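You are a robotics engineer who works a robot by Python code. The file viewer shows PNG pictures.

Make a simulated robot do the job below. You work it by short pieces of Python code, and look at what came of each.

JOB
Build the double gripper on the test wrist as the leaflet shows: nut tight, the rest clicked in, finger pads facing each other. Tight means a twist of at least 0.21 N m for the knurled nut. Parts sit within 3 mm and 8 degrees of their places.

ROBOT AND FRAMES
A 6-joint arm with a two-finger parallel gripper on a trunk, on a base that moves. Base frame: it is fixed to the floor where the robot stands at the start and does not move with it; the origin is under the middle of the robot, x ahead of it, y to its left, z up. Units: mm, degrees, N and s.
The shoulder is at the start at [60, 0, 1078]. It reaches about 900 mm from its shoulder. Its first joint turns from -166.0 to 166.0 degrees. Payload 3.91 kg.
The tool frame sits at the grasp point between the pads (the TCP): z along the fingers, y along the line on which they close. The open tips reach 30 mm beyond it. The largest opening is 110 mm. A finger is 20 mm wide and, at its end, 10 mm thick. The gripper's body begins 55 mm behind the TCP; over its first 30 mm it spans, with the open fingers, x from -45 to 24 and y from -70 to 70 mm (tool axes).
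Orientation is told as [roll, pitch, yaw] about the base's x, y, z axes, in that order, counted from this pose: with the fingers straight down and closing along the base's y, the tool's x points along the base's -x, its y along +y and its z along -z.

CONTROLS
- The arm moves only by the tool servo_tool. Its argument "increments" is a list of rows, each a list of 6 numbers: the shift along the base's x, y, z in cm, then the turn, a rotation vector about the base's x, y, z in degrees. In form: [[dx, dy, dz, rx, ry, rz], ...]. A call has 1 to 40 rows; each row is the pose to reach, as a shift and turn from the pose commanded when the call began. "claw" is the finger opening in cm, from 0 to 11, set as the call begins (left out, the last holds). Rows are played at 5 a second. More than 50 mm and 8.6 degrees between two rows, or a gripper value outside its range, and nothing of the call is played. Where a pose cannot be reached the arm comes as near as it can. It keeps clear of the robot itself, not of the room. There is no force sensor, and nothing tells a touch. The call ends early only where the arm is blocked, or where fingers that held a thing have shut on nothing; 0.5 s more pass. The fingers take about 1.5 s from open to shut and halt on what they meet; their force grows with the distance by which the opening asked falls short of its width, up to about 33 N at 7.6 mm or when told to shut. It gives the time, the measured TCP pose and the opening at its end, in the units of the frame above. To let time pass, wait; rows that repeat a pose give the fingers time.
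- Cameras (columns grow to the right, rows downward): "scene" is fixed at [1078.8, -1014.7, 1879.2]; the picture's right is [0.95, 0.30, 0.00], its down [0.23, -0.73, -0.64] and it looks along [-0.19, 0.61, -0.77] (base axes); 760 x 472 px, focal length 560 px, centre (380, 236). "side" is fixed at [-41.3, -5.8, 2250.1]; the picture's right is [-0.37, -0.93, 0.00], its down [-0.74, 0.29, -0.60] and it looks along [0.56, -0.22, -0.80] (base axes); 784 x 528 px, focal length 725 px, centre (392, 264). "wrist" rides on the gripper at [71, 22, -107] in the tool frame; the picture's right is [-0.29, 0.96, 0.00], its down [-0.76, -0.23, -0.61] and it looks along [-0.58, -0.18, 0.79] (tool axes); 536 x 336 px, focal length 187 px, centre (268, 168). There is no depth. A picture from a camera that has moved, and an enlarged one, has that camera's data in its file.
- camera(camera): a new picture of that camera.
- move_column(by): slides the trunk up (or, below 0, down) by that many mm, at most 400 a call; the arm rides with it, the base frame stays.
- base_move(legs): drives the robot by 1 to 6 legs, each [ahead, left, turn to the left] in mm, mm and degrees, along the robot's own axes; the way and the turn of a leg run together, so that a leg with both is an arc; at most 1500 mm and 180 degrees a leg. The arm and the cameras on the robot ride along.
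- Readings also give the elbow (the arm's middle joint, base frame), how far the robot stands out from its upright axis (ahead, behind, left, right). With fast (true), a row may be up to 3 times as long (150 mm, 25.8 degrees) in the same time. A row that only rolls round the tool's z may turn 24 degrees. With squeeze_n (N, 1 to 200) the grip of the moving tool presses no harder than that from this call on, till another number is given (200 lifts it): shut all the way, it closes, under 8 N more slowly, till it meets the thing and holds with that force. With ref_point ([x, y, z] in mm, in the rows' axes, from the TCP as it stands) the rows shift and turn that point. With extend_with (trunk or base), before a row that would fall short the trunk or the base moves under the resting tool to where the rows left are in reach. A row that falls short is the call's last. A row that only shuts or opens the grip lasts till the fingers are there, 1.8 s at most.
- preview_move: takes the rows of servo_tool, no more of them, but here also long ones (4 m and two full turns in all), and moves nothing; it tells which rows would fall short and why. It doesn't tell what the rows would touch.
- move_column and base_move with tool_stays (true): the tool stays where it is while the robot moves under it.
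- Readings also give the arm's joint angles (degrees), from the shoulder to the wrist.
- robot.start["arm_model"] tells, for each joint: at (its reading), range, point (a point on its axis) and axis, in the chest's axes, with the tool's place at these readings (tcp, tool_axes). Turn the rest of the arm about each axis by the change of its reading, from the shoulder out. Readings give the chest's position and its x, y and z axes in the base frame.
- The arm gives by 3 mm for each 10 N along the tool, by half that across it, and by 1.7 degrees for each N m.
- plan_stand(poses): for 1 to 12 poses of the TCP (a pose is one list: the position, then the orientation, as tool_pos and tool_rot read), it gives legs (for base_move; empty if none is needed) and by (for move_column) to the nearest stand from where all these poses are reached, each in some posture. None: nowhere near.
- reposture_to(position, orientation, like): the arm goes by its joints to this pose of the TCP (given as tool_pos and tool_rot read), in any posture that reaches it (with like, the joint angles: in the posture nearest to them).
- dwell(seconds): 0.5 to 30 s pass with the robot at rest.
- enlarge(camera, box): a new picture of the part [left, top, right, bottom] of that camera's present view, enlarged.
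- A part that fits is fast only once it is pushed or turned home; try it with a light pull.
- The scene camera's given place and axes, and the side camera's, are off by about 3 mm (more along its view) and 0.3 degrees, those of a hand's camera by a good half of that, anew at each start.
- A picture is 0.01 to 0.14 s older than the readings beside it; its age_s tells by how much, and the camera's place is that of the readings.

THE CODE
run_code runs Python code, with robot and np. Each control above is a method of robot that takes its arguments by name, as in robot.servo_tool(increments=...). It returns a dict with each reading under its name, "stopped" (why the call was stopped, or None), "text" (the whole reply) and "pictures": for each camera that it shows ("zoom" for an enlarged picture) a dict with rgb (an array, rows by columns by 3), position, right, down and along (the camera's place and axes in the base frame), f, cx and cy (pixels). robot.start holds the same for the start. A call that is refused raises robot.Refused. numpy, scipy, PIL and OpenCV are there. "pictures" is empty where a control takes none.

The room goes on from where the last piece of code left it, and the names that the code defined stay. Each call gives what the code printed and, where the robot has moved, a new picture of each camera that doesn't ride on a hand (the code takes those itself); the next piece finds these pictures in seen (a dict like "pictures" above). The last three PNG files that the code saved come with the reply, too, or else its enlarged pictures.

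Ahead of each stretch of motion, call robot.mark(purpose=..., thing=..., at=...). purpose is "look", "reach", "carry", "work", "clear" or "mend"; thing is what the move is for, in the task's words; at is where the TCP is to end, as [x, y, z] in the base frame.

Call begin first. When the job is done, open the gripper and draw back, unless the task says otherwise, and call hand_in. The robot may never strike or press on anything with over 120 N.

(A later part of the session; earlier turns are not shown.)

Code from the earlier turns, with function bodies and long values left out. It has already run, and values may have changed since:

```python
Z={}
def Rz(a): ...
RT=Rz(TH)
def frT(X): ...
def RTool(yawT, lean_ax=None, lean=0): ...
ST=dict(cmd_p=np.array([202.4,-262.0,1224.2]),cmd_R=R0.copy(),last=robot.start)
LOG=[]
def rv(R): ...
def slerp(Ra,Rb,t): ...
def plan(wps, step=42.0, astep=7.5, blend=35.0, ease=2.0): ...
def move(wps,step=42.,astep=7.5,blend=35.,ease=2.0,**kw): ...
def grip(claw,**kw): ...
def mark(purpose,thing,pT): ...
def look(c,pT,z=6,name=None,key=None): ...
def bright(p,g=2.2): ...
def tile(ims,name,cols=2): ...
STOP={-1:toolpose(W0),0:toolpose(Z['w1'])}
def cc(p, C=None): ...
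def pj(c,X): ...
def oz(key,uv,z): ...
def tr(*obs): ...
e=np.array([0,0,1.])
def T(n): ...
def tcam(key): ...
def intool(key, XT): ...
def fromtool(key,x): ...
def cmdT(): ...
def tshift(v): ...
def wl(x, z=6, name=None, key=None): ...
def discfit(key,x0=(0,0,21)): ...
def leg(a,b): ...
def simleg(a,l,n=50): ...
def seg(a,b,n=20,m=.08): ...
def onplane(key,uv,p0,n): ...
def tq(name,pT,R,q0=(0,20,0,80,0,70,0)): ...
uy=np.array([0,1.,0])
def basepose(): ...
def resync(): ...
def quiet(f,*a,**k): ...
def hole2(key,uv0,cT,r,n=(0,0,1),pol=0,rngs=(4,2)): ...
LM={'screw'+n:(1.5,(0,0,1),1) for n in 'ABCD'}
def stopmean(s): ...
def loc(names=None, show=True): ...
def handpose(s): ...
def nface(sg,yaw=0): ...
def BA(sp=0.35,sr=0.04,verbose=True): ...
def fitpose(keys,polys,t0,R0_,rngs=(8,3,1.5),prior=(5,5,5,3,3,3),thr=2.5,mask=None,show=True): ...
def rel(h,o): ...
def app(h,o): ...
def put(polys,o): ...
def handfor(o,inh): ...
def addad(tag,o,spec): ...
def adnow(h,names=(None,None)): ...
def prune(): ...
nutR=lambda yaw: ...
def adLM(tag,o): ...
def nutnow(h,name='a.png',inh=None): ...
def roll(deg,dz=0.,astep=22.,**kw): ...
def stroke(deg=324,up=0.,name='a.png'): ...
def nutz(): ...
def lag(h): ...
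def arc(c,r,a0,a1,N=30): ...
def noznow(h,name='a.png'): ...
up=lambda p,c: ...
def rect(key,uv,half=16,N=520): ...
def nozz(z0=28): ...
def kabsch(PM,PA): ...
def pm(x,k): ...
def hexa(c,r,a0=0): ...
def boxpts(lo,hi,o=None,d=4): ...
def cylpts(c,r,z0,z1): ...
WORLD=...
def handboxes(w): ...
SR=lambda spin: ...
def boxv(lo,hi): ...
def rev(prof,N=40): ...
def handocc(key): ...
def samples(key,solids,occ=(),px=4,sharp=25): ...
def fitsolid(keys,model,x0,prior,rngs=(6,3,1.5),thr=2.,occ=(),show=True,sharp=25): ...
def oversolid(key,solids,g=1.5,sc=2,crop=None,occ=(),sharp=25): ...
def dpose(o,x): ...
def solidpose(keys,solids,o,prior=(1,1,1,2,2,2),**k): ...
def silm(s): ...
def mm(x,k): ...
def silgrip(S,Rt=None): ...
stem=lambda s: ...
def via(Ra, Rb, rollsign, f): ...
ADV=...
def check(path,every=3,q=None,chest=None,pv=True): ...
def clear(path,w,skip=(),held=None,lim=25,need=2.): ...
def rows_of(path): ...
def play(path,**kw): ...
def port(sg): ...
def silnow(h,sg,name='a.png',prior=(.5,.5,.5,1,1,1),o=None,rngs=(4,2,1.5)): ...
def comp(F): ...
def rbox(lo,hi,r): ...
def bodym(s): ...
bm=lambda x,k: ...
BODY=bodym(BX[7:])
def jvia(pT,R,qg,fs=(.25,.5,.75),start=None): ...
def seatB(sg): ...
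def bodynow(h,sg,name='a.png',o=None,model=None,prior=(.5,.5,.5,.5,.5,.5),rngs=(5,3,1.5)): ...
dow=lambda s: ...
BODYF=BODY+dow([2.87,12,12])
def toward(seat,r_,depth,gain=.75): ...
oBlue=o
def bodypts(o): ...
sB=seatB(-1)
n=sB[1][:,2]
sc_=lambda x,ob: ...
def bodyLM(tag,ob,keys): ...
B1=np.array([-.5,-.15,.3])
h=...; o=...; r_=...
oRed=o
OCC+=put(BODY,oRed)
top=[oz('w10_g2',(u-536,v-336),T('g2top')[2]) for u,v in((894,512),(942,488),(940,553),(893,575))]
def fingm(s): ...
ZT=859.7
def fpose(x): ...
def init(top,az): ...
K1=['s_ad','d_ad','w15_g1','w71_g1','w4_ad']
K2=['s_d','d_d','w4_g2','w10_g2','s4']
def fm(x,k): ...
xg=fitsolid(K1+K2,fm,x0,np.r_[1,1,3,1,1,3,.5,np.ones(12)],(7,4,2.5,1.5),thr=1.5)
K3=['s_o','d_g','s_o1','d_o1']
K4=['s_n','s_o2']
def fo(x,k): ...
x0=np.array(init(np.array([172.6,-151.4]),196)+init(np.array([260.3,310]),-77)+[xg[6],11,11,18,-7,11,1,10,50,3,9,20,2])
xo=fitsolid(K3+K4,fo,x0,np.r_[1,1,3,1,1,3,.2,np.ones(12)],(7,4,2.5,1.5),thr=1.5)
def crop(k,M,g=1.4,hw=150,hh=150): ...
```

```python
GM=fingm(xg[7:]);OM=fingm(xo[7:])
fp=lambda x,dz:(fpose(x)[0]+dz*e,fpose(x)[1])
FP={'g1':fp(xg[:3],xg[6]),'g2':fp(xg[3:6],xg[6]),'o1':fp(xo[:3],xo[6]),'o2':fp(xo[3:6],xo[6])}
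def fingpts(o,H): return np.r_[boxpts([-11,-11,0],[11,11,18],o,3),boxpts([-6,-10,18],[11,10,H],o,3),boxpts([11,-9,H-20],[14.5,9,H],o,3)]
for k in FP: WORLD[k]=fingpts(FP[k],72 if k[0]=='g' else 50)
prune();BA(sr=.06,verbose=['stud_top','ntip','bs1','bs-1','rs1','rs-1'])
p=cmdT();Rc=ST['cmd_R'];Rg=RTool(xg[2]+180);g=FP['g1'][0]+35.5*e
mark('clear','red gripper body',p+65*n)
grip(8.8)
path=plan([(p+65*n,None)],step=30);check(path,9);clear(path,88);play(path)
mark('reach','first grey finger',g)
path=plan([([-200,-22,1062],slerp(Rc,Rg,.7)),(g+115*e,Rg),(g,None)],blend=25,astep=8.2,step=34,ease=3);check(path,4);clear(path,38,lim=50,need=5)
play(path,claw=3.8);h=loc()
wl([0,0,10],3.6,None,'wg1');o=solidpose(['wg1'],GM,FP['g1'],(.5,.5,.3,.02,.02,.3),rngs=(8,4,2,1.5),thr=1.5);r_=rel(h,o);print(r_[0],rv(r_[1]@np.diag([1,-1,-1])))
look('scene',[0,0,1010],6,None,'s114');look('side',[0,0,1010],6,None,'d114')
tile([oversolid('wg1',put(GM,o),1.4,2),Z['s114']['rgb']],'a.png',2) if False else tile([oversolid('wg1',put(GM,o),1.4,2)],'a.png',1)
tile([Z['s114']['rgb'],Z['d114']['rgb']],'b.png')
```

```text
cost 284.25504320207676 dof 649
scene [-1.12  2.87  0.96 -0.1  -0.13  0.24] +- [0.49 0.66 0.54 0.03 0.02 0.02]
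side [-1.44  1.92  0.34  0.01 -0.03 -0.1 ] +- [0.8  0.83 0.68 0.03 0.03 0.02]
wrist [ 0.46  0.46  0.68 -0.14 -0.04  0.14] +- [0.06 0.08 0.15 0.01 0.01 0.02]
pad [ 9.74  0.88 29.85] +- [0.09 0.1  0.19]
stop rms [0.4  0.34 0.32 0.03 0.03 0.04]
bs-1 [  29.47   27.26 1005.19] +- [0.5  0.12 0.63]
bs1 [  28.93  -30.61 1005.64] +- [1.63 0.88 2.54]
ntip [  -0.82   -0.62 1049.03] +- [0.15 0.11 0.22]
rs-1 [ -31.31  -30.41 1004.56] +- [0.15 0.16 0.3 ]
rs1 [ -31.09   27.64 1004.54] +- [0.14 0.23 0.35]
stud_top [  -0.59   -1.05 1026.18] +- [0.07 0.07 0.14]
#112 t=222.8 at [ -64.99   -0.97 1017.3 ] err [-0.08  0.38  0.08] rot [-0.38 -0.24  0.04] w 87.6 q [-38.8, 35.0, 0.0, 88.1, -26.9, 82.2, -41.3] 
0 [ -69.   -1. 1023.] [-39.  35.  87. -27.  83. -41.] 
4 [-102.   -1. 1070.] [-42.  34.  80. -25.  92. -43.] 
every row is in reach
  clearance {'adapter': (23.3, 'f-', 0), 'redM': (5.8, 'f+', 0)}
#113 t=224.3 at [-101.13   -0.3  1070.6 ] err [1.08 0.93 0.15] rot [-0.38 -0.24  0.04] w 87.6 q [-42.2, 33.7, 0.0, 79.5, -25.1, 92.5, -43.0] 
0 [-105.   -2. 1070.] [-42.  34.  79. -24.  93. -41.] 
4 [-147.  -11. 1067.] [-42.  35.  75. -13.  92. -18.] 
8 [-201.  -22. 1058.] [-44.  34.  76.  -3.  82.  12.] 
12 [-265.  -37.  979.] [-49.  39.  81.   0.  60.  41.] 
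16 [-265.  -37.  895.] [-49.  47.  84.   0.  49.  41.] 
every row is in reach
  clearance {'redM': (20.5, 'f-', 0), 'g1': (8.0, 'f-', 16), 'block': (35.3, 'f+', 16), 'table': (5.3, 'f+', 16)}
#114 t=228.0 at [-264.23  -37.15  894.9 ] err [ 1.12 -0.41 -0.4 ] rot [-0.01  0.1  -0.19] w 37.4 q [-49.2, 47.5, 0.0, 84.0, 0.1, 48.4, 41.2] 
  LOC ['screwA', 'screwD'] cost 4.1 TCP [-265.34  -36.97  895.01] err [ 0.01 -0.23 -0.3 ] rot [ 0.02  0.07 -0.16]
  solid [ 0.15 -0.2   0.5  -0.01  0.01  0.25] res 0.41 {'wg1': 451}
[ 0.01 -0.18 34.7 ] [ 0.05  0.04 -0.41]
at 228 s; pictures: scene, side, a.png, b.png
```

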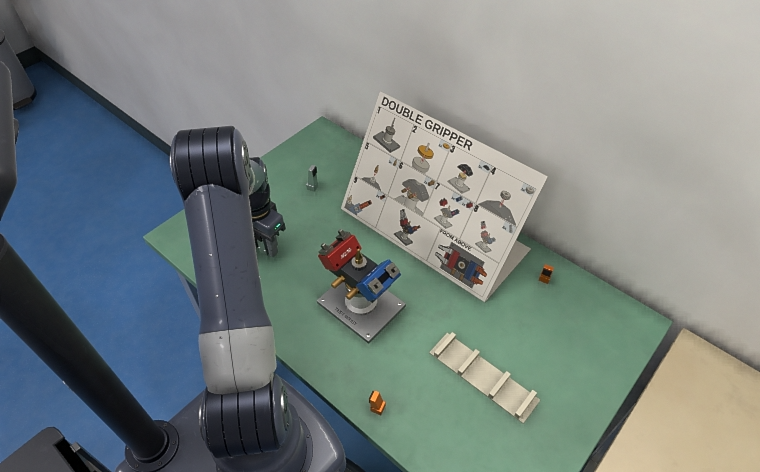

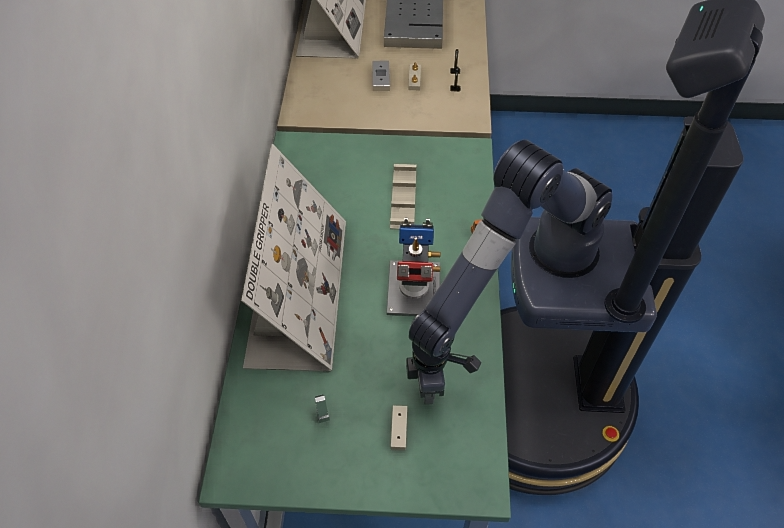

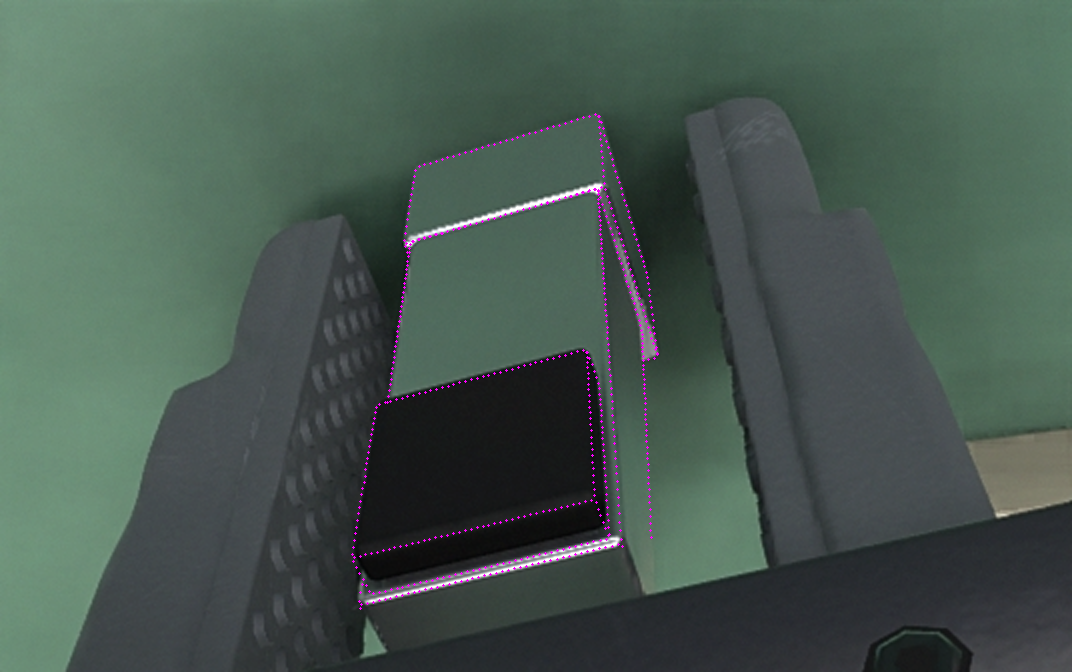

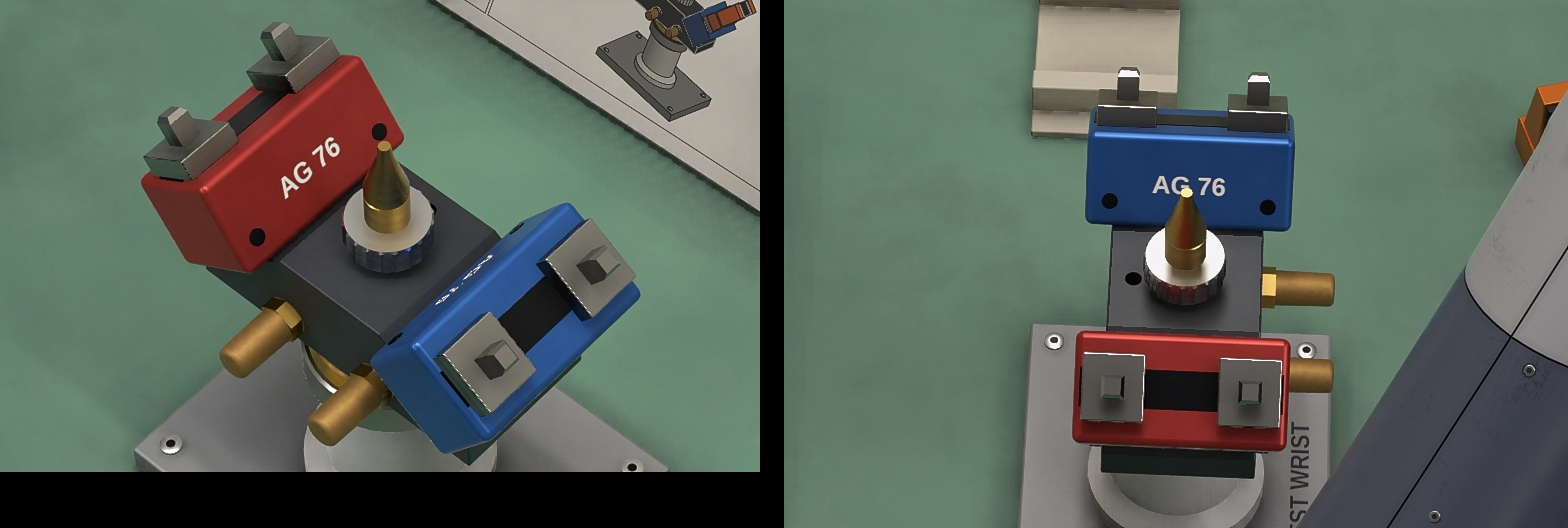

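```python
SU=T('stud_top');OC0=[ADV]+OCC[:2]
oRed=solidpose(['s114','d114'],BODY,oRed,(.5,.5,.5,.3,.3,.3),rngs=(3,1.5),occ=OC0);oBlue=solidpose(['s114','d114'],BODY,oBlue,(.5,.5,.5,.3,.3,.3),rngs=(3,1.5),occ=OC0)
for ob,sg in((oRed,-1),(oBlue,1)): q_=rel(seatB(sg),ob);print(q_[0],rv(q_[1]))
OCC=OCC[:2]+put(BODY,oRed)+put(BODY,oBlue);quiet(bodyLM,'bs',oBlue,[])
def seatF(ob,g_): return app(ob,(np.array([24.*g_,0,43.7]),Rz(180 if g_>0 else 0)))
def fingnow(h,ob,sF,FM,name='a.png',o=None,rngs=(5,3,1.5),fixed=None,prior=(.4,.4,.4,.4,.4,.4)):
    k='wF%d'%(len(LOG)-1);wl([8,0,22],2.8,None,k);c=sF[0]+15*sF[1][:,2];look('scene',c,6,None,'sN');look('side',c,6,None,'dN')
    oc=[ADV]+OCC;o=solidpose([k]+([fixed] if fixed else []),FM,o or app(h,FH),prior,rngs=rngs,occ=oc,thr=1.5);M=put(FM,o)
    r_=rel(sF,o);print('  in hand',rel(h,o)[0],'off seat',r_[0],'rot',rv(r_[1]))
    ob2=solidpose([k],BODY,ob,(.3,.3,.3,.02,.02,.02),rngs=(4,2,1.5),occ=M+OC0+MOUNTED,show=False);print('  body seen off by',(ob2[0]-ob[0])@sF[1])
    tile([oversolid(k,M+put(BODY,ob),1.4,2,(118,0,418,336),OC0+MOUNTED),oversolid('sN',M,1.4,2,(230,68,530,404),oc),oversolid('dN',M,1.4,2,(242,96,542,432),oc)],name,3)
    return o,r_
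MOUNTED=[]
def takefinger(nm,FM,r_):
    grip(0,squeeze_n=200);h=loc();wl([0,0,10],3.6,None,'w'+nm+'c')
    o=solidpose(['w'+nm+'c'],FM,app(h,(r_[0]*[1,0,1],r_[1])),(.5,.3,.3,.2,.2,.4),rngs=(8,4,2,1.5),thr=1.5);FH=rel(h,o);print(FH[0]);del WORLD[nm];return FH
FH=takefinger('g1',GM,r_)
sF=seatF(oRed,1);n=sF[1][:,2];t,R=handfor((sF[0]+18*n,sF[1]),FH);p=cmdT();Rc=ST['cmd_R'];Rg=RT@R
mark('carry','first grey finger',t-18*n)
HF=([-11,-11,-38],[11,11,35.5])
path=plan([(p+80*e,None),([-215,-10,1085],slerp(Rc,Rg,.6)),(t+45*n,Rg),(t,None)],blend=35,astep=8,step=38);check(path,4);clear(path,22,['table'],held=HF,lim=40,need=4)
play(path);h=loc();o,r_=fingnow(h,oRed,sF,GM)
```

```text
solid [-0.28  0.06 -0.1   0.09  0.36 -0.02] res 0.26 {'s114': 377, 'd114': 451}
  solid [-0.01  0.02 -0.19 -0.06 -0.02  0.02] res 0.27 {'s114': 496, 'd114': 329}
[0.02 0.06 0.6 ] [ 0.04 -0.    0.02]
[-0.05 -0.06  0.4 ] [-0.13 -0.06  0.12]
#115 t=228.7 at [-265.91  -36.81  895.4 ] err [-0.56 -0.07  0.1 ] rot [-0.1  -0.01 -0.19] w 21.7 q [-49.1, 47.5, 0.0, 84.0, 0.1, 48.5, 41.1] 
  LOC ['screwA', 'screwD'] cost 5.3 TCP [-265.59  -36.62  895.71] err [-0.24  0.12  0.41] rot [-0.1   0.03 -0.18]
  solid [-0.23 -0.47  0.15  0.03  0.22 -0.43] res 0.43 {'wg1c': 362}
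[ 0.45  0.3  34.55]
0 [-265.  -37.  908.] [-49.  46.  84.   0.  50.  41.] 
4 [-237.  -21. 1038.] [-49.  37.  74.  -8.  78.  46.] 
8 [-120.   22. 1093.] [-42.  36.  71. -25.  97.  44.] 
10 [ -97.   23. 1064.] [-40.  36.  77. -26.  92.  45.] 
every row is in reach
  clearance {'block': (37.3, 'f+', 0), 'redM': (5.8, 'held', 10)}
#116 t=231.3 at [ -95.76   21.94 1064.  ] err [ 1.22 -1.12 -0.31] rot [ 0.06  0.35 -0.32] w 21.7 q [-39.8, 35.8, 0.0, 77.3, -25.8, 91.1, 45.3] 
  LOC ['screwD', 'A1p', 'ntip', 'bs-1', 'bs1'] cost 9.4 TCP [ -95.94   22.27 1062.79] err [ 1.04 -0.8  -1.52] rot [ 0.01  0.31 -0.33]
  solid [-0.09 -0.75 -0.07 -0.41  0.04 -0.18] res 0.39 {'wF116': 279}
  in hand [ 1.2   0.41 34.56] off seat [ 1.65 -0.33 16.15] rot [-0.35 -0.63 -0.19]
  body seen off by [ 0.08 -0.05  0.09]
at 231 s; pictures: scene, side, a.png
```

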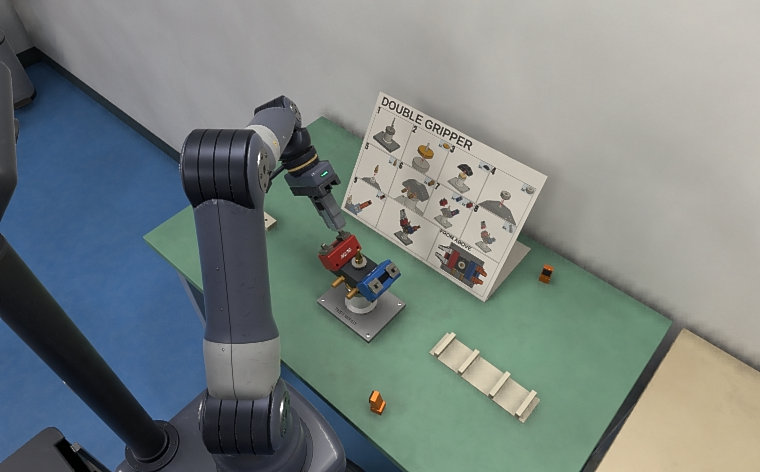

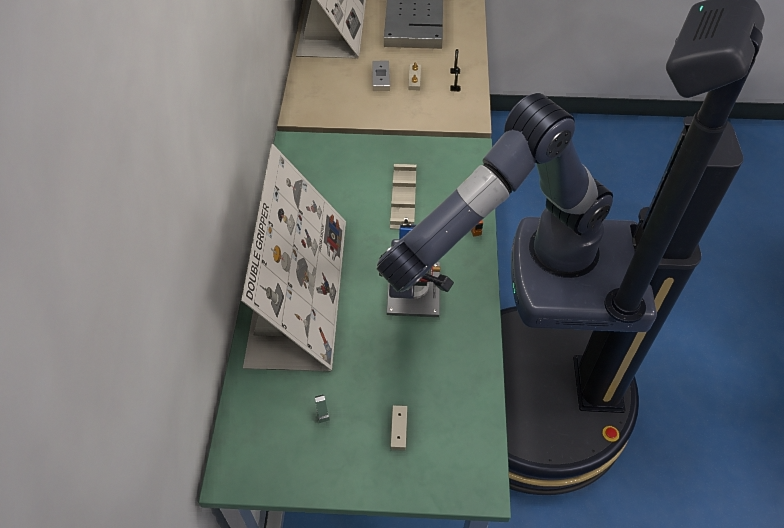

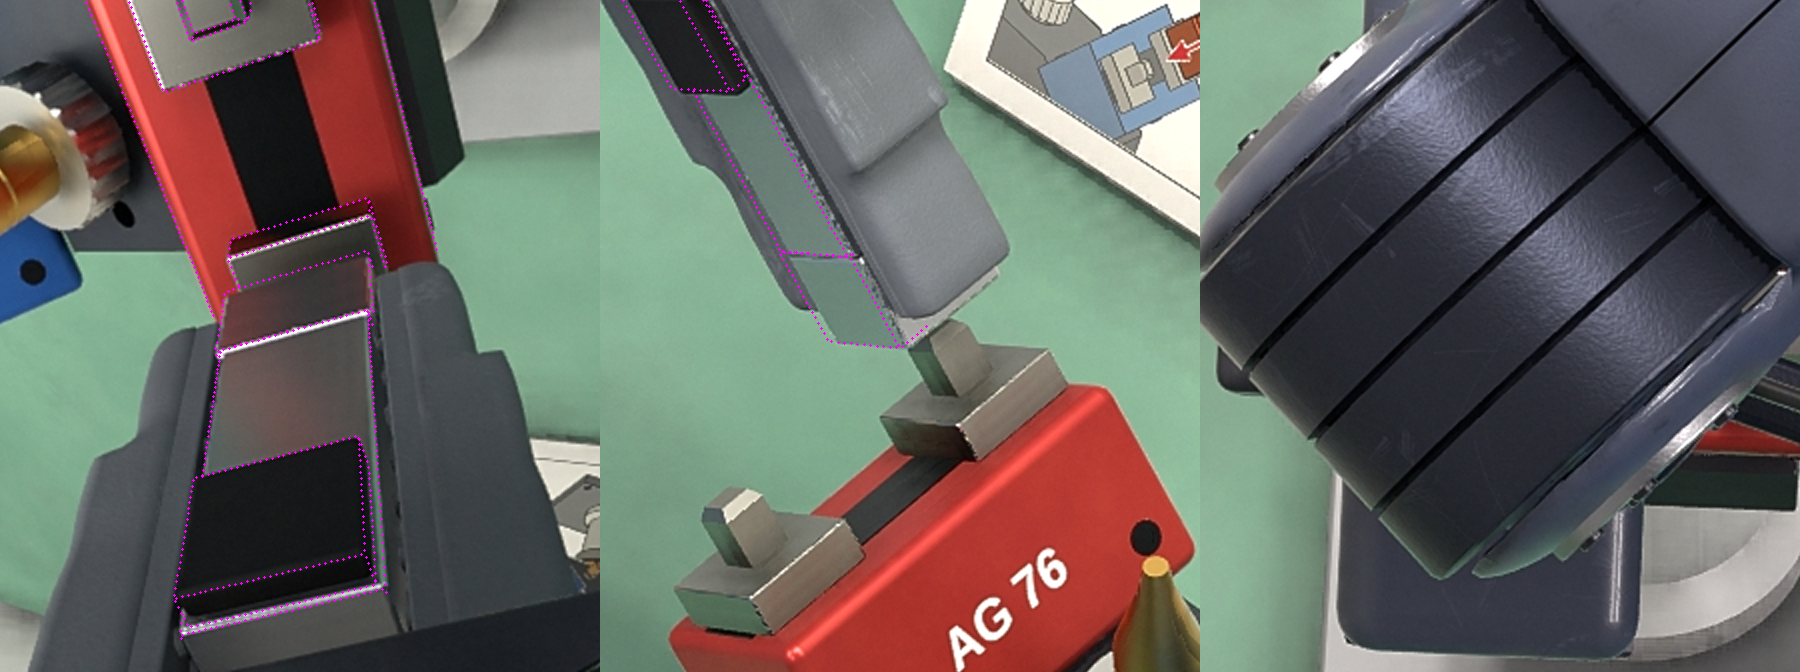

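```python
def handocc(key):
    s=Z[key]['stop']
    if s not in STOP or s<0: return []
    w=LOG[s]['r']['gripper_width'];h=handpose(s);B=[boxv([-25,-70,-100],[25,70,-54])]
    for g_ in(-1,1): B+=[boxv([-10.5,w/2-.3,-55],[10.5,w/2+10.5,30.5])*[1,g_,1],boxv([-11,w/2+3,-55],[11,w/2+15,9])*[1,g_,1]]
    if Z[key]['cam']!='wrist': B+=[boxv([52,0,-140],[104,46,-92]),boxv([-48,-62,-250],[40,62,-85])]
    return put(B,h)
def fingr(H):
    col=np.r_[rbox([-7,-10,16],[10.95,10,18],.7),rbox([1,-10,H-1.5],[10.95,10,H],.7)]
    return [rbox([-11,-11,0],[11,11,18],.7),col,rbox([10,-9,H-20],[14.5,9,H-1.3],.9)]
GR=fingr(72);ORr=fingr(50)
I0=np.diag([1.,-1,-1])
for M_ in(GM,GR):
    for ks in(['wF116'],['sN'],['wF116','sN']):
        o=solidpose(ks,M_,app(h,(np.array([0,-.05,34.9]),I0)),(.5,.2,.4,.2,.2,.2),rngs=(6,3,1.5),occ=[ADV]+OCC,thr=1.5);print(ks,rel(h,o)[0],rel(sF,o)[0])
tile([oversolid('sN',put(GR,o),1.3,5,(290,140,450,300),[ADV]+OCC),oversolid('wF116',put(GR,o),1.5,4,(190,115,340,330))],'a.png')
```

```text
solid [-0.3  -0.34  0.02  0.16  0.1   0.02] res 0.37 {'wF116': 282}
['wF116'] [ 0.34  0.18 34.71] [ 0.79 -0.1  16.  ]
  solid [ 0.54 -0.05 -0.34 -0.06  0.04  0.26] res 0.35 {'sN': 206}
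['sN'] [ 0.05 -0.3  35.48] [ 0.51  0.38 15.23]
  solid [ 0.41  0.02 -0.56 -0.11 -0.16 -0.02] res 0.37 {'wF116': 276, 'sN': 207}
['wF116', 'sN'] [-0.03 -0.07 35.59] [ 0.44  0.16 15.11]
  solid [ 0.12 -0.11 -0.3   0.18  0.11  0.13] res 0.23 {'wF116': 81}
['wF116'] [ 0.11  0.02 35.21] [ 0.57  0.06 15.5 ]
  solid [ 0.6  -0.07 -0.46  0.09  0.01  0.06] res 0.21 {'sN': 83}
['sN'] [ 0.06 -0.28 35.62] [ 0.53  0.37 15.08]
  solid [ 0.4   0.03 -0.55  0.13  0.13  0.09] res 0.22 {'wF116': 81, 'sN': 83}
['wF116', 'sN'] [-0.03 -0.06 35.58] [ 0.43  0.14 15.13]
at 231 s; pictures: a.png
```

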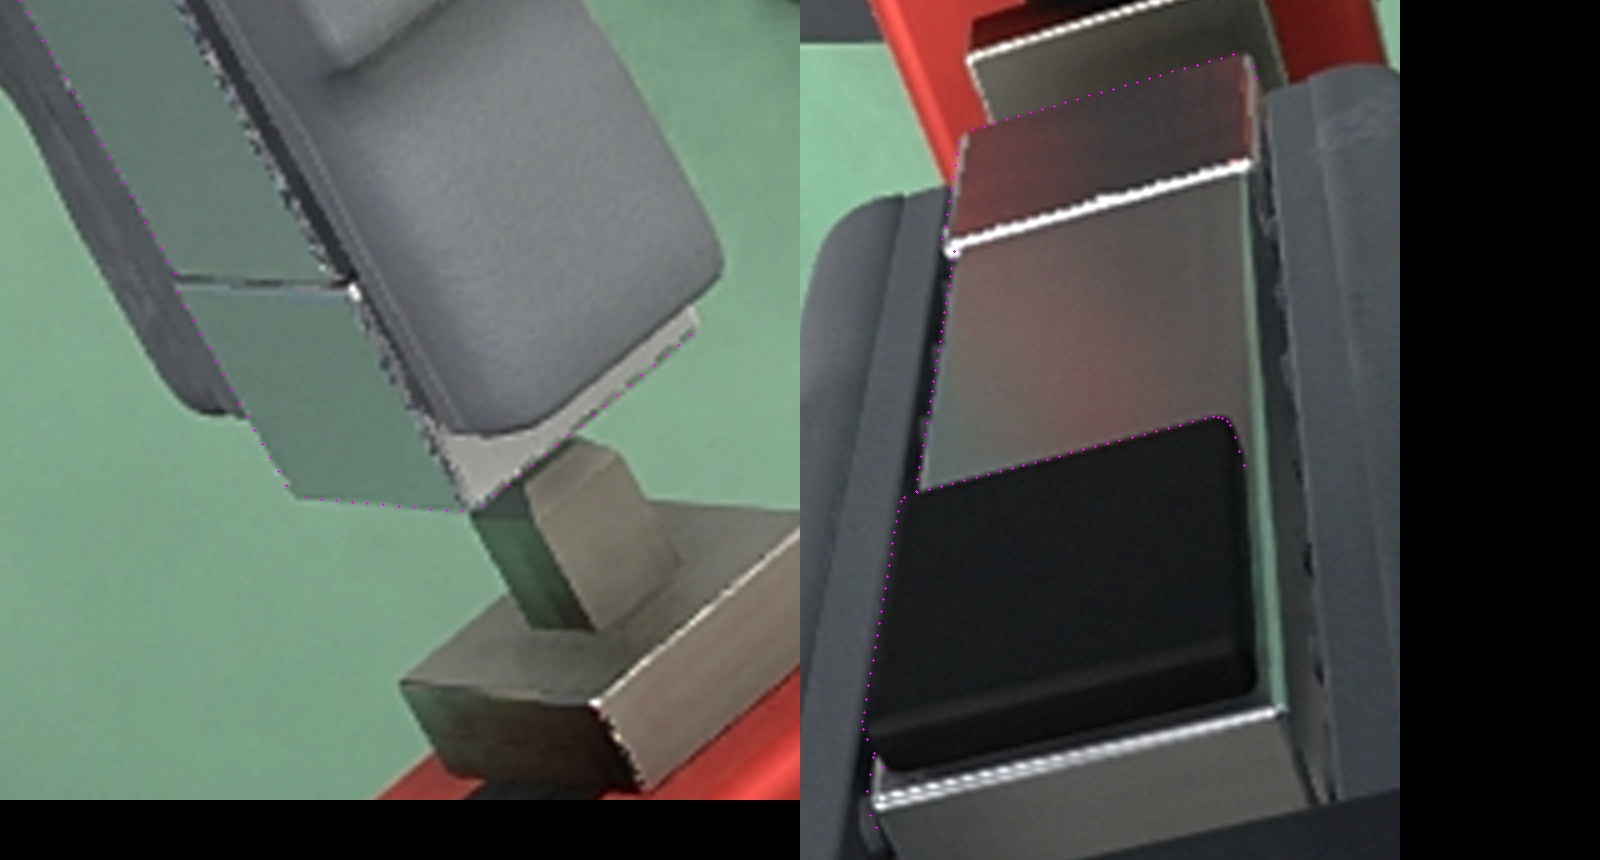

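```python
FH=rel(h,o);B1=np.array([.2,-.4,-.5])
mark('work','first grey finger',h[0]-r_[0][2]*n)
r_=rel(sF,o)
move([(toward(sF,r_,r_[0][2]-1.5,.6),None),(toward(sF,r_,4,.6),None)],step=3,blend=.5);h=loc();o,r_=fingnow(h,oRed,sF,GR,'a.png',fixed='sN')
if r_[0][2]<8:
    move([(h[0]-r_[0][2]*n-B1+comp(-25*n),None)],step=3);h=loc();o,r_=fingnow(h,oRed,sF,GR,'b.png',fixed='sN',rngs=(8,4,2,1.5))
    if r_[0][2]<.7:
        FH=rel(h,o);move([(h[0]-B1+comp(8*n),None)],step=5);h=loc();o,r_=fingnow(h,oRed,sF,GR,'b.png',fixed='sN')
```

```text
#117 t=232.5 at [ -90.14   22.6  1056.4 ] err [ 0.53 -0.71  1.26] rot [-0.14  0.25 -0.32] w 21.7 q [-39.2, 36.1, 0.0, 78.2, -25.9, 89.8, 45.3] 
  LOC ['screwD', 'A1p', 'nutc', 'bs-1', 'bs1'] cost 15.9 TCP [ -91.11   23.02 1055.39] err [-0.44 -0.28  0.25] rot [-0.13  0.3  -0.32]
  solid [ 0.07  0.11 -0.07  0.08  0.12 -0.12] res 0.18 {'wF117': 81, 'sN': 83}
  in hand [-0.14 -0.07 35.68] off seat [-0.38 -0.12  6.2 ] rot [-0.39 -0.16 -0.32]
  body seen off by [ 0.11 -0.13  0.11]
#118 t=234.0 at [ -87.11   22.2  1051.  ] err [-3.66 -1.19  6.33] rot [-0.04  0.05 -0.22] w 21.7 q [-38.8, 36.1, 0.0, 79.2, -26.2, 88.7, 45.5] 
  LOC ['screwD', 'A1p', 'ntip', 'bs-1', 'bs1'] cost 16.1 TCP [ -87.86   22.51 1050.36] err [-4.41 -0.89  5.69] rot [ 0.01  0.12 -0.26]
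  solid [ 0.08  0.35 -0.1   0.21  0.1   0.18] res 0.22 {'wF118': 81, 'sN': 83}
  in hand [-0.38 -0.07 35.71] off seat [-0.21 -0.22  0.19] rot [-0.18  0.27 -0.17]
  body seen off by [ 0.09 -0.31  0.16]
#119 t=235.2 at [ -87.15   22.3  1050.9 ] err [ 2.29 -0.62 -1.93] rot [-0.14  0.05 -0.32] w 21.7 q [-39.1, 36.2, 0.0, 79.0, -26.2, 89.0, 45.6] 
  LOC ['screwD', 'A1p', 'ntip', 'bs-1', 'bs1'] cost 16.1 TCP [ -87.82   22.67 1050.28] err [ 1.62 -0.25 -2.55] rot [-0.06  0.08 -0.33]
  solid [-0.15 -0.03  0.02  0.    0.07  0.07] res 0.15 {'wF119': 81, 'sN': 83}
  in hand [-0.35  0.04 35.61] off seat [-0.28 -0.33  0.19] rot [-0.22  0.21 -0.14]
  body seen off by [ 0.04 -0.34  0.16]
at 235 s; pictures: scene, side, a.png, b.png
```

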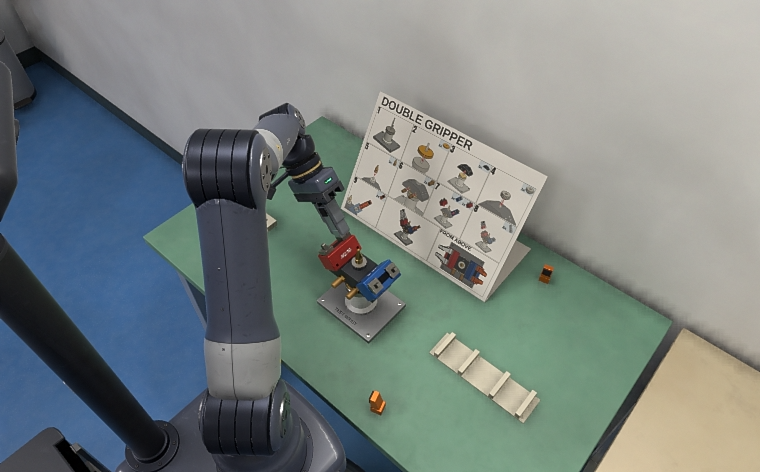

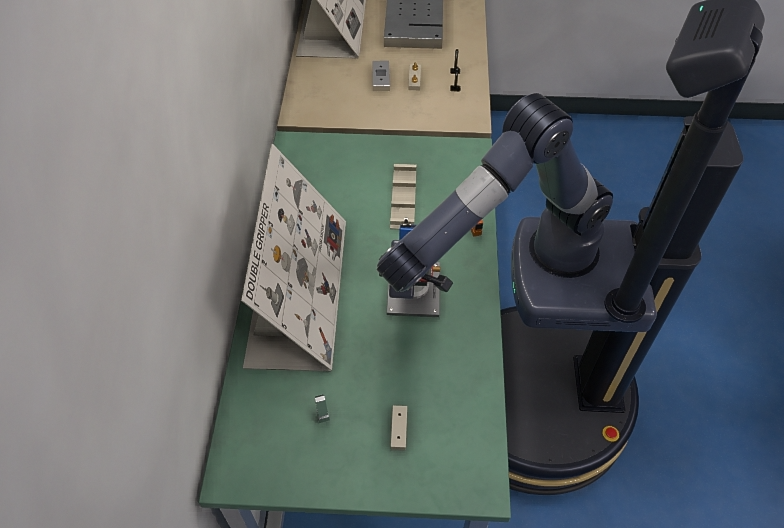

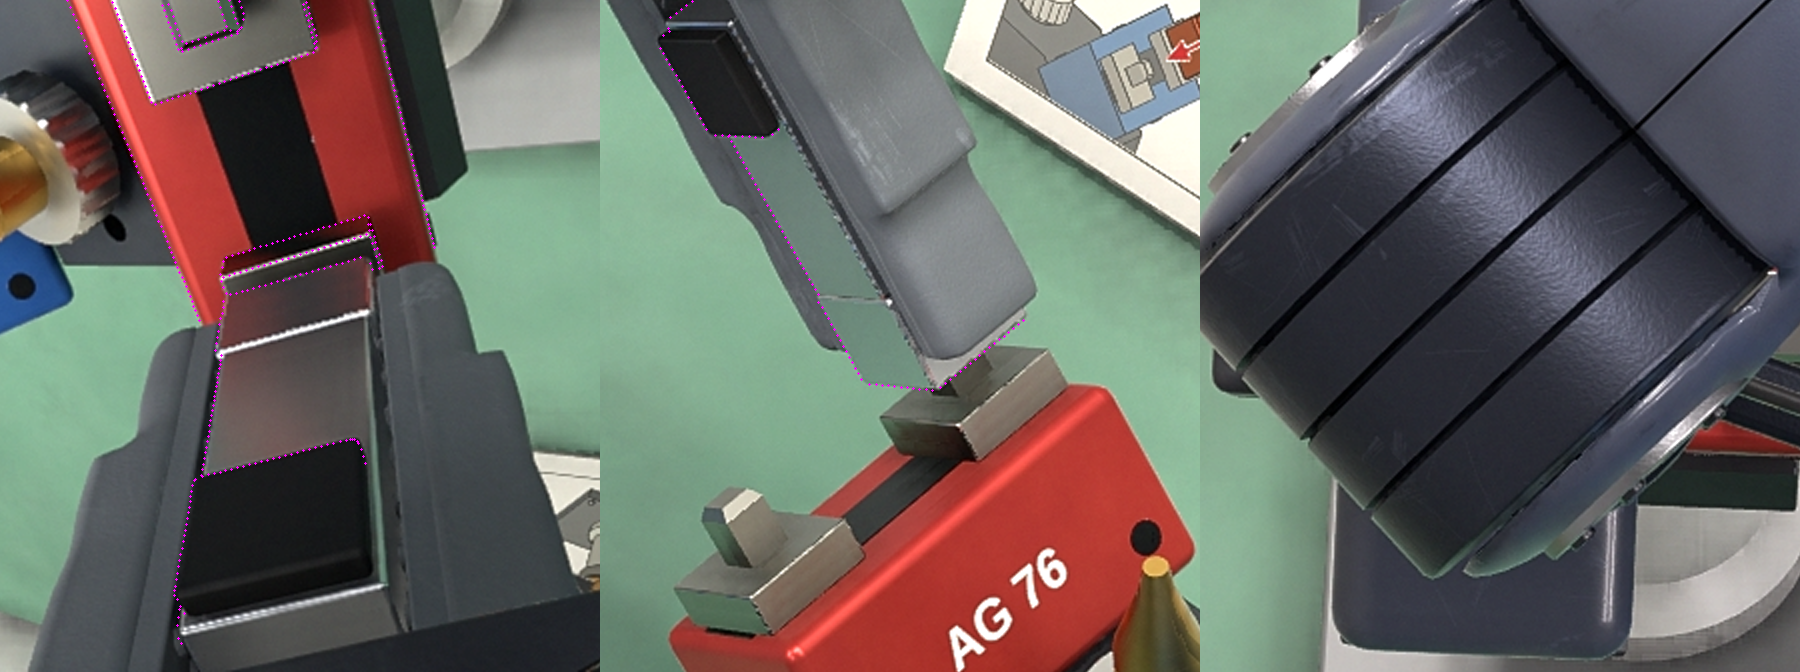

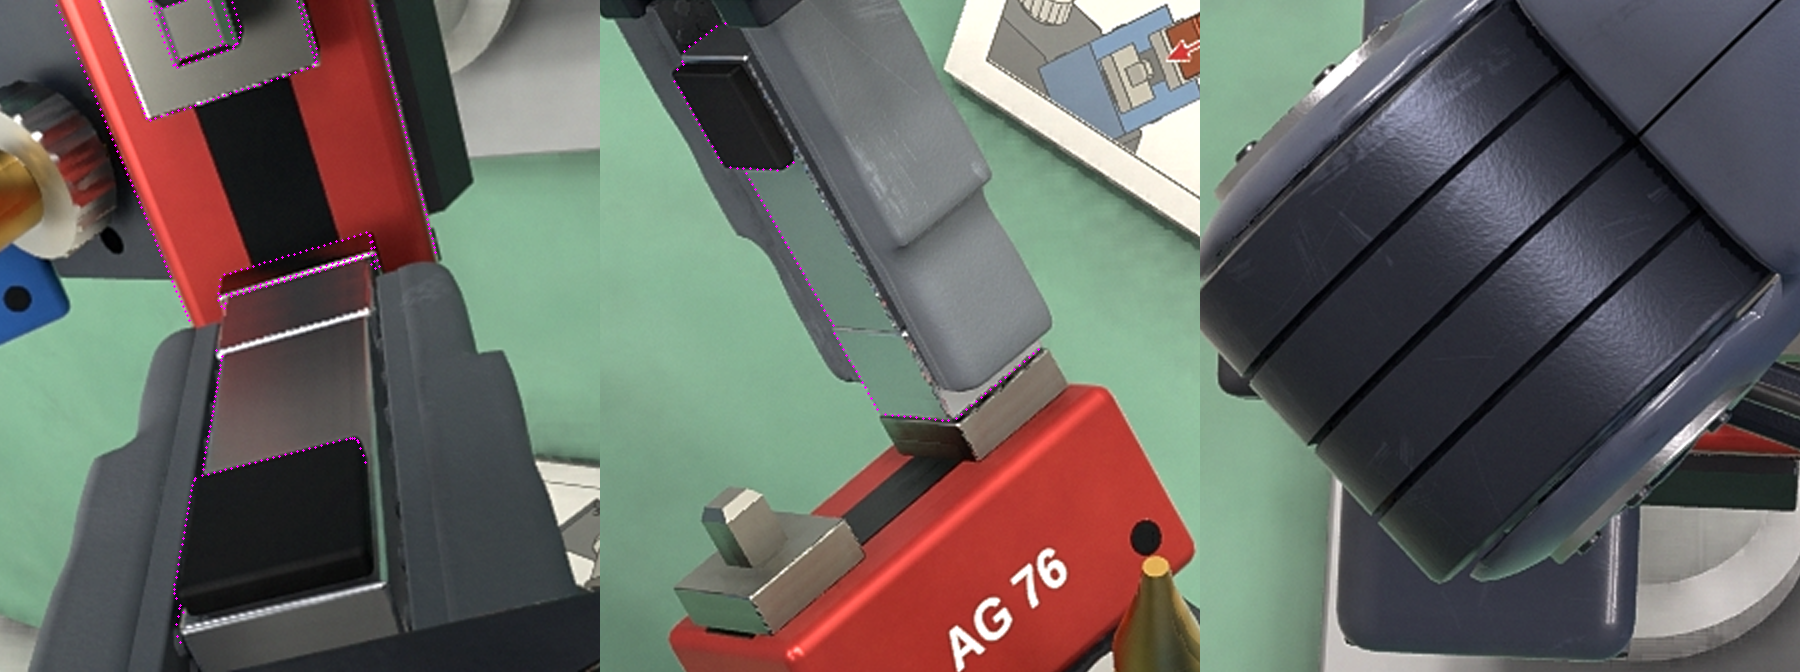

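```python
WORLD['g1M']=fingpts(sF,72);MOUNTED+=put(GM,sF);OCC+=put(GM,sF)
p=cmdT();Rc=ST['cmd_R'];Rg=RTool(xg[5]);g=FP['g2'][0]+35.5*e
mark('clear','first grey finger',p+45*n+45*uy)
grip(3.8)
mark('reach','second grey finger',g)
path=plan([(p+45*n+45*uy,None),([-265,135,1040],slerp(Rc,Rg,.8)),(g+108*e,Rg),(g,None)],blend=25,astep=8.2,step=34,ease=3);check(path,3);clear(path,38,lim=60,need=4.5)
play(path);h=loc()
wl([0,0,10],3.6,None,'wg2');o=solidpose(['wg2'],GM,FP['g2'],(.5,.5,.3,.02,.02,.3),rngs=(8,4,2,1.5),thr=1.5);r_=rel(h,o);print(r_[0],rv(r_[1]@np.diag([-1,1,-1])))
tile([oversolid('wg2',put(GM,o),1.4,2)],'a.png',1)
```

```text
#120 t=235.8 at [ -91.31   24.49 1052.  ] err [-1.87  1.57 -0.83] rot [-0.14  0.05 -0.32] w 37.6 q [-39.2, 36.4, 0.0, 78.5, -26.1, 89.4, 45.6] 
0 [ -93.   29. 1058.] [-39.  37.  77. -26.  90.  45.] 
3 [-133.   76. 1084.] [-38.  44.  59. -24.  99.  46.] 
6 [-190.  102. 1065.] [-38.  51.  46. -13. 100.  66.] 
9 [-248.  127. 1046.] [-38.  57.  36.  -5.  96.  88.] 
12 [-321.  170. 1007.] [-39.  71.  16.  -0.  94. 107.] 
15 [-331.  176.  920.] [-39.  77.  19.   0.  84. 109.] 
17 [-331.  176.  895.] [-39.  79.  20.   0.  82. 109.] 
every row is in reach
  clearance {'adapter': (58.9, 'f+', 0), 'nut': (54.6, 'f-', 0), 'nozzle': (50.6, 'f-', 0), 'redM': (15.4, 'f-', 0), 'g1M': (7.9, 'f-', 0), 'g2': (8.0, 'f-', 17), 'table': (5.3, 'f+', 17)}
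#121 t=240.2 at [-330.74  175.22  894.4 ] err [ 0.58 -0.58 -0.9 ] rot [-0.09 -0.03 -0.12] w 37.6 q [-39.2, 78.3, 0.0, 20.3, 0.1, 81.4, 109.6] 
  LOC [] cost 0.0 TCP [-330.8   175.46  894.32] err [ 0.51 -0.35 -0.99] rot [-0.08 -0.03 -0.14]
  solid [-0.33 -0.12 -0.23  0.01  0.    0.03] res 0.39 {'wg2': 278}
[ 0.71  0.54 34.75] [-0.1   0.   -0.18]
at 240 s; pictures: scene, side, a.png
```

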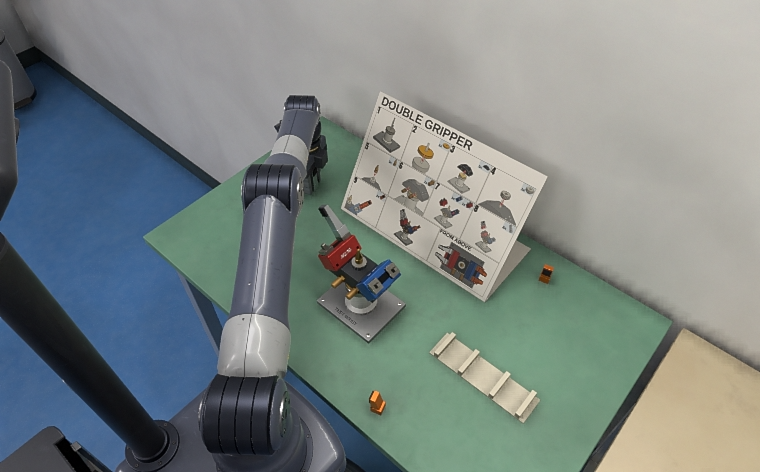

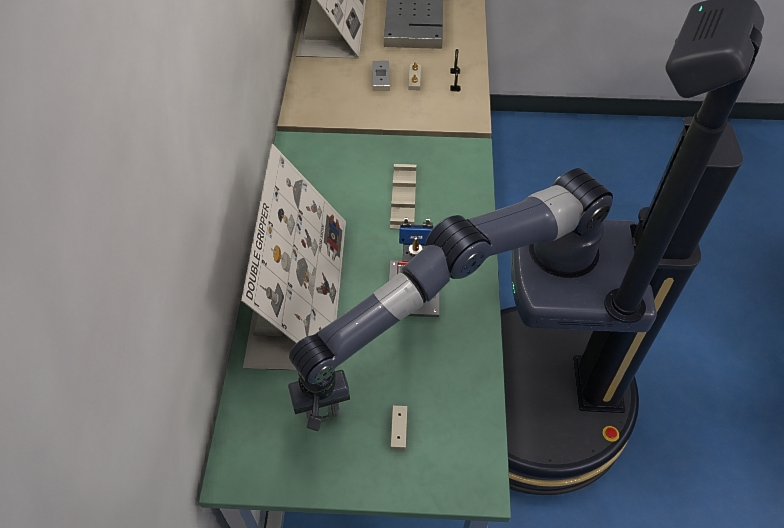

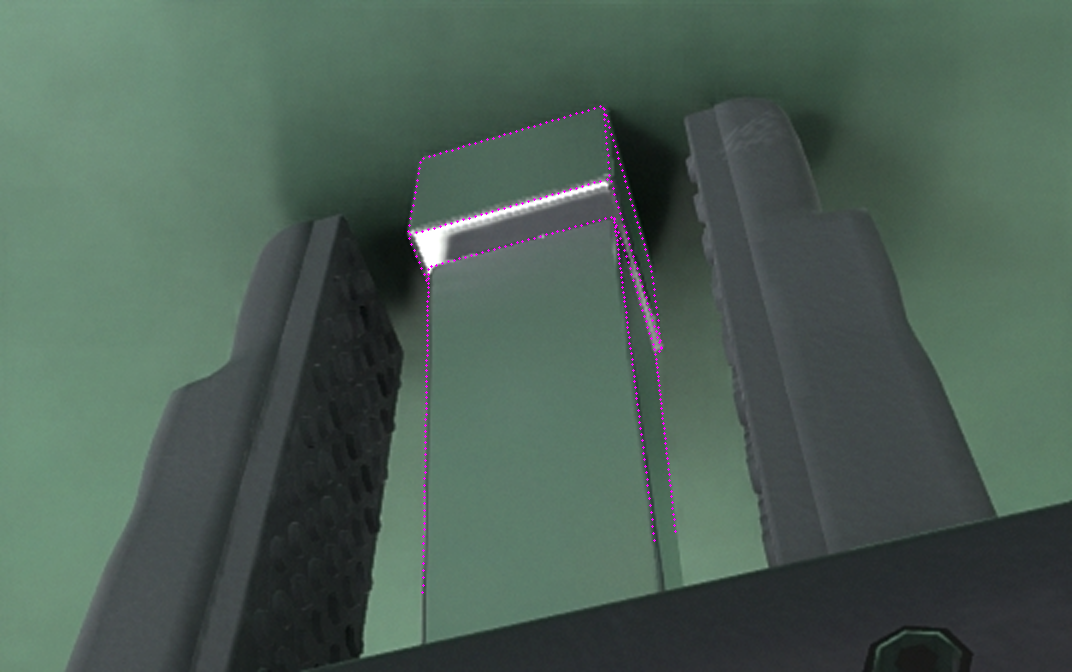

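```python
grip(0,squeeze_n=200);del WORLD['g2']
FH=(r_[0]*[1,0,1]+[-.1,-.05,.6],np.diag([-1.,1,-1]))
sF=seatF(oRed,-1);n=sF[1][:,2];t,R=handfor((sF[0]+17*n,sF[1]),FH);t=t-[.5,-.5,-.8];p=cmdT();Rc=ST['cmd_R'];Rg=RT@R
mark('carry','second grey finger',t-17*n)
path=plan([(p+[5,-5,70],None),([-235,20,1085],slerp(Rc,Rg,.65)),(t+50*n,Rg),(t,None)],blend=35,astep=8,step=38);check(path,4);clear(path,22,['table'],held=([-15,-11,-38],[11,11,35.5]),lim=60,need=4)
play(path);h=loc();o,r_=fingnow(h,oRed,sF,GR,fixed='sN',prior=(.5,.2,.4,.2,.2,.2));FH=rel(h,o)
```

```text
#122 t=241.0 at [-329.86  175.72  895.9 ] err [ 1.45 -0.08  0.6 ] rot [-0.09 -0.03 -0.12] w 21.6 q [-39.2, 78.2, 0.0, 20.5, 0.1, 81.4, 109.6] 
0 [-330.  175.  907.] [-39.  77.  21.   0.  82. 109.] 
4 [-295.  119. 1007.] [-41.  62.  34.  -3.  92.  96.] 
8 [-237.   28. 1078.] [-46.  47.  52. -11. 100.  74.] 
12 [-119.  -24. 1094.] [-46.  31.  79. -24.  96.  49.] 
14 [ -98.  -24. 1065.] [-44.  31.  85. -24.  90.  50.] 
every row is in reach
  clearance {'g1M': (11.5, 'held', 11), 'redM': (6.5, 'held', 14)}
#123 t=245.1 at [ -97.28  -23.78 1064.1 ] err [ 0.39  0.49 -0.72] rot [ 0.03 -0.12 -0.22] w 21.6 q [-43.8, 31.1, 0.0, 84.4, -24.3, 90.4, 49.7] 
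  LOC ['screwA', 'screwC', 'screwD', 'ntip', 'bs1'] cost 10.0 TCP [ -98.35  -24.38 1064.6 ] err [-0.67 -0.1  -0.22] rot [ 0.09 -0.06 -0.27]
  solid [ 0.21  0.02 -0.18 -0.08  0.07 -0.15] res 0.25 {'wF123': 58, 'sN': 67}
  in hand [ 0.59 -0.12 35.61] off seat [ 0.37  0.53 17.88] rot [ 0.01  0.23 -0.36]
  body seen off by [-0.25  0.12  0.01]
at 245 s; pictures: scene, side, a.png
```

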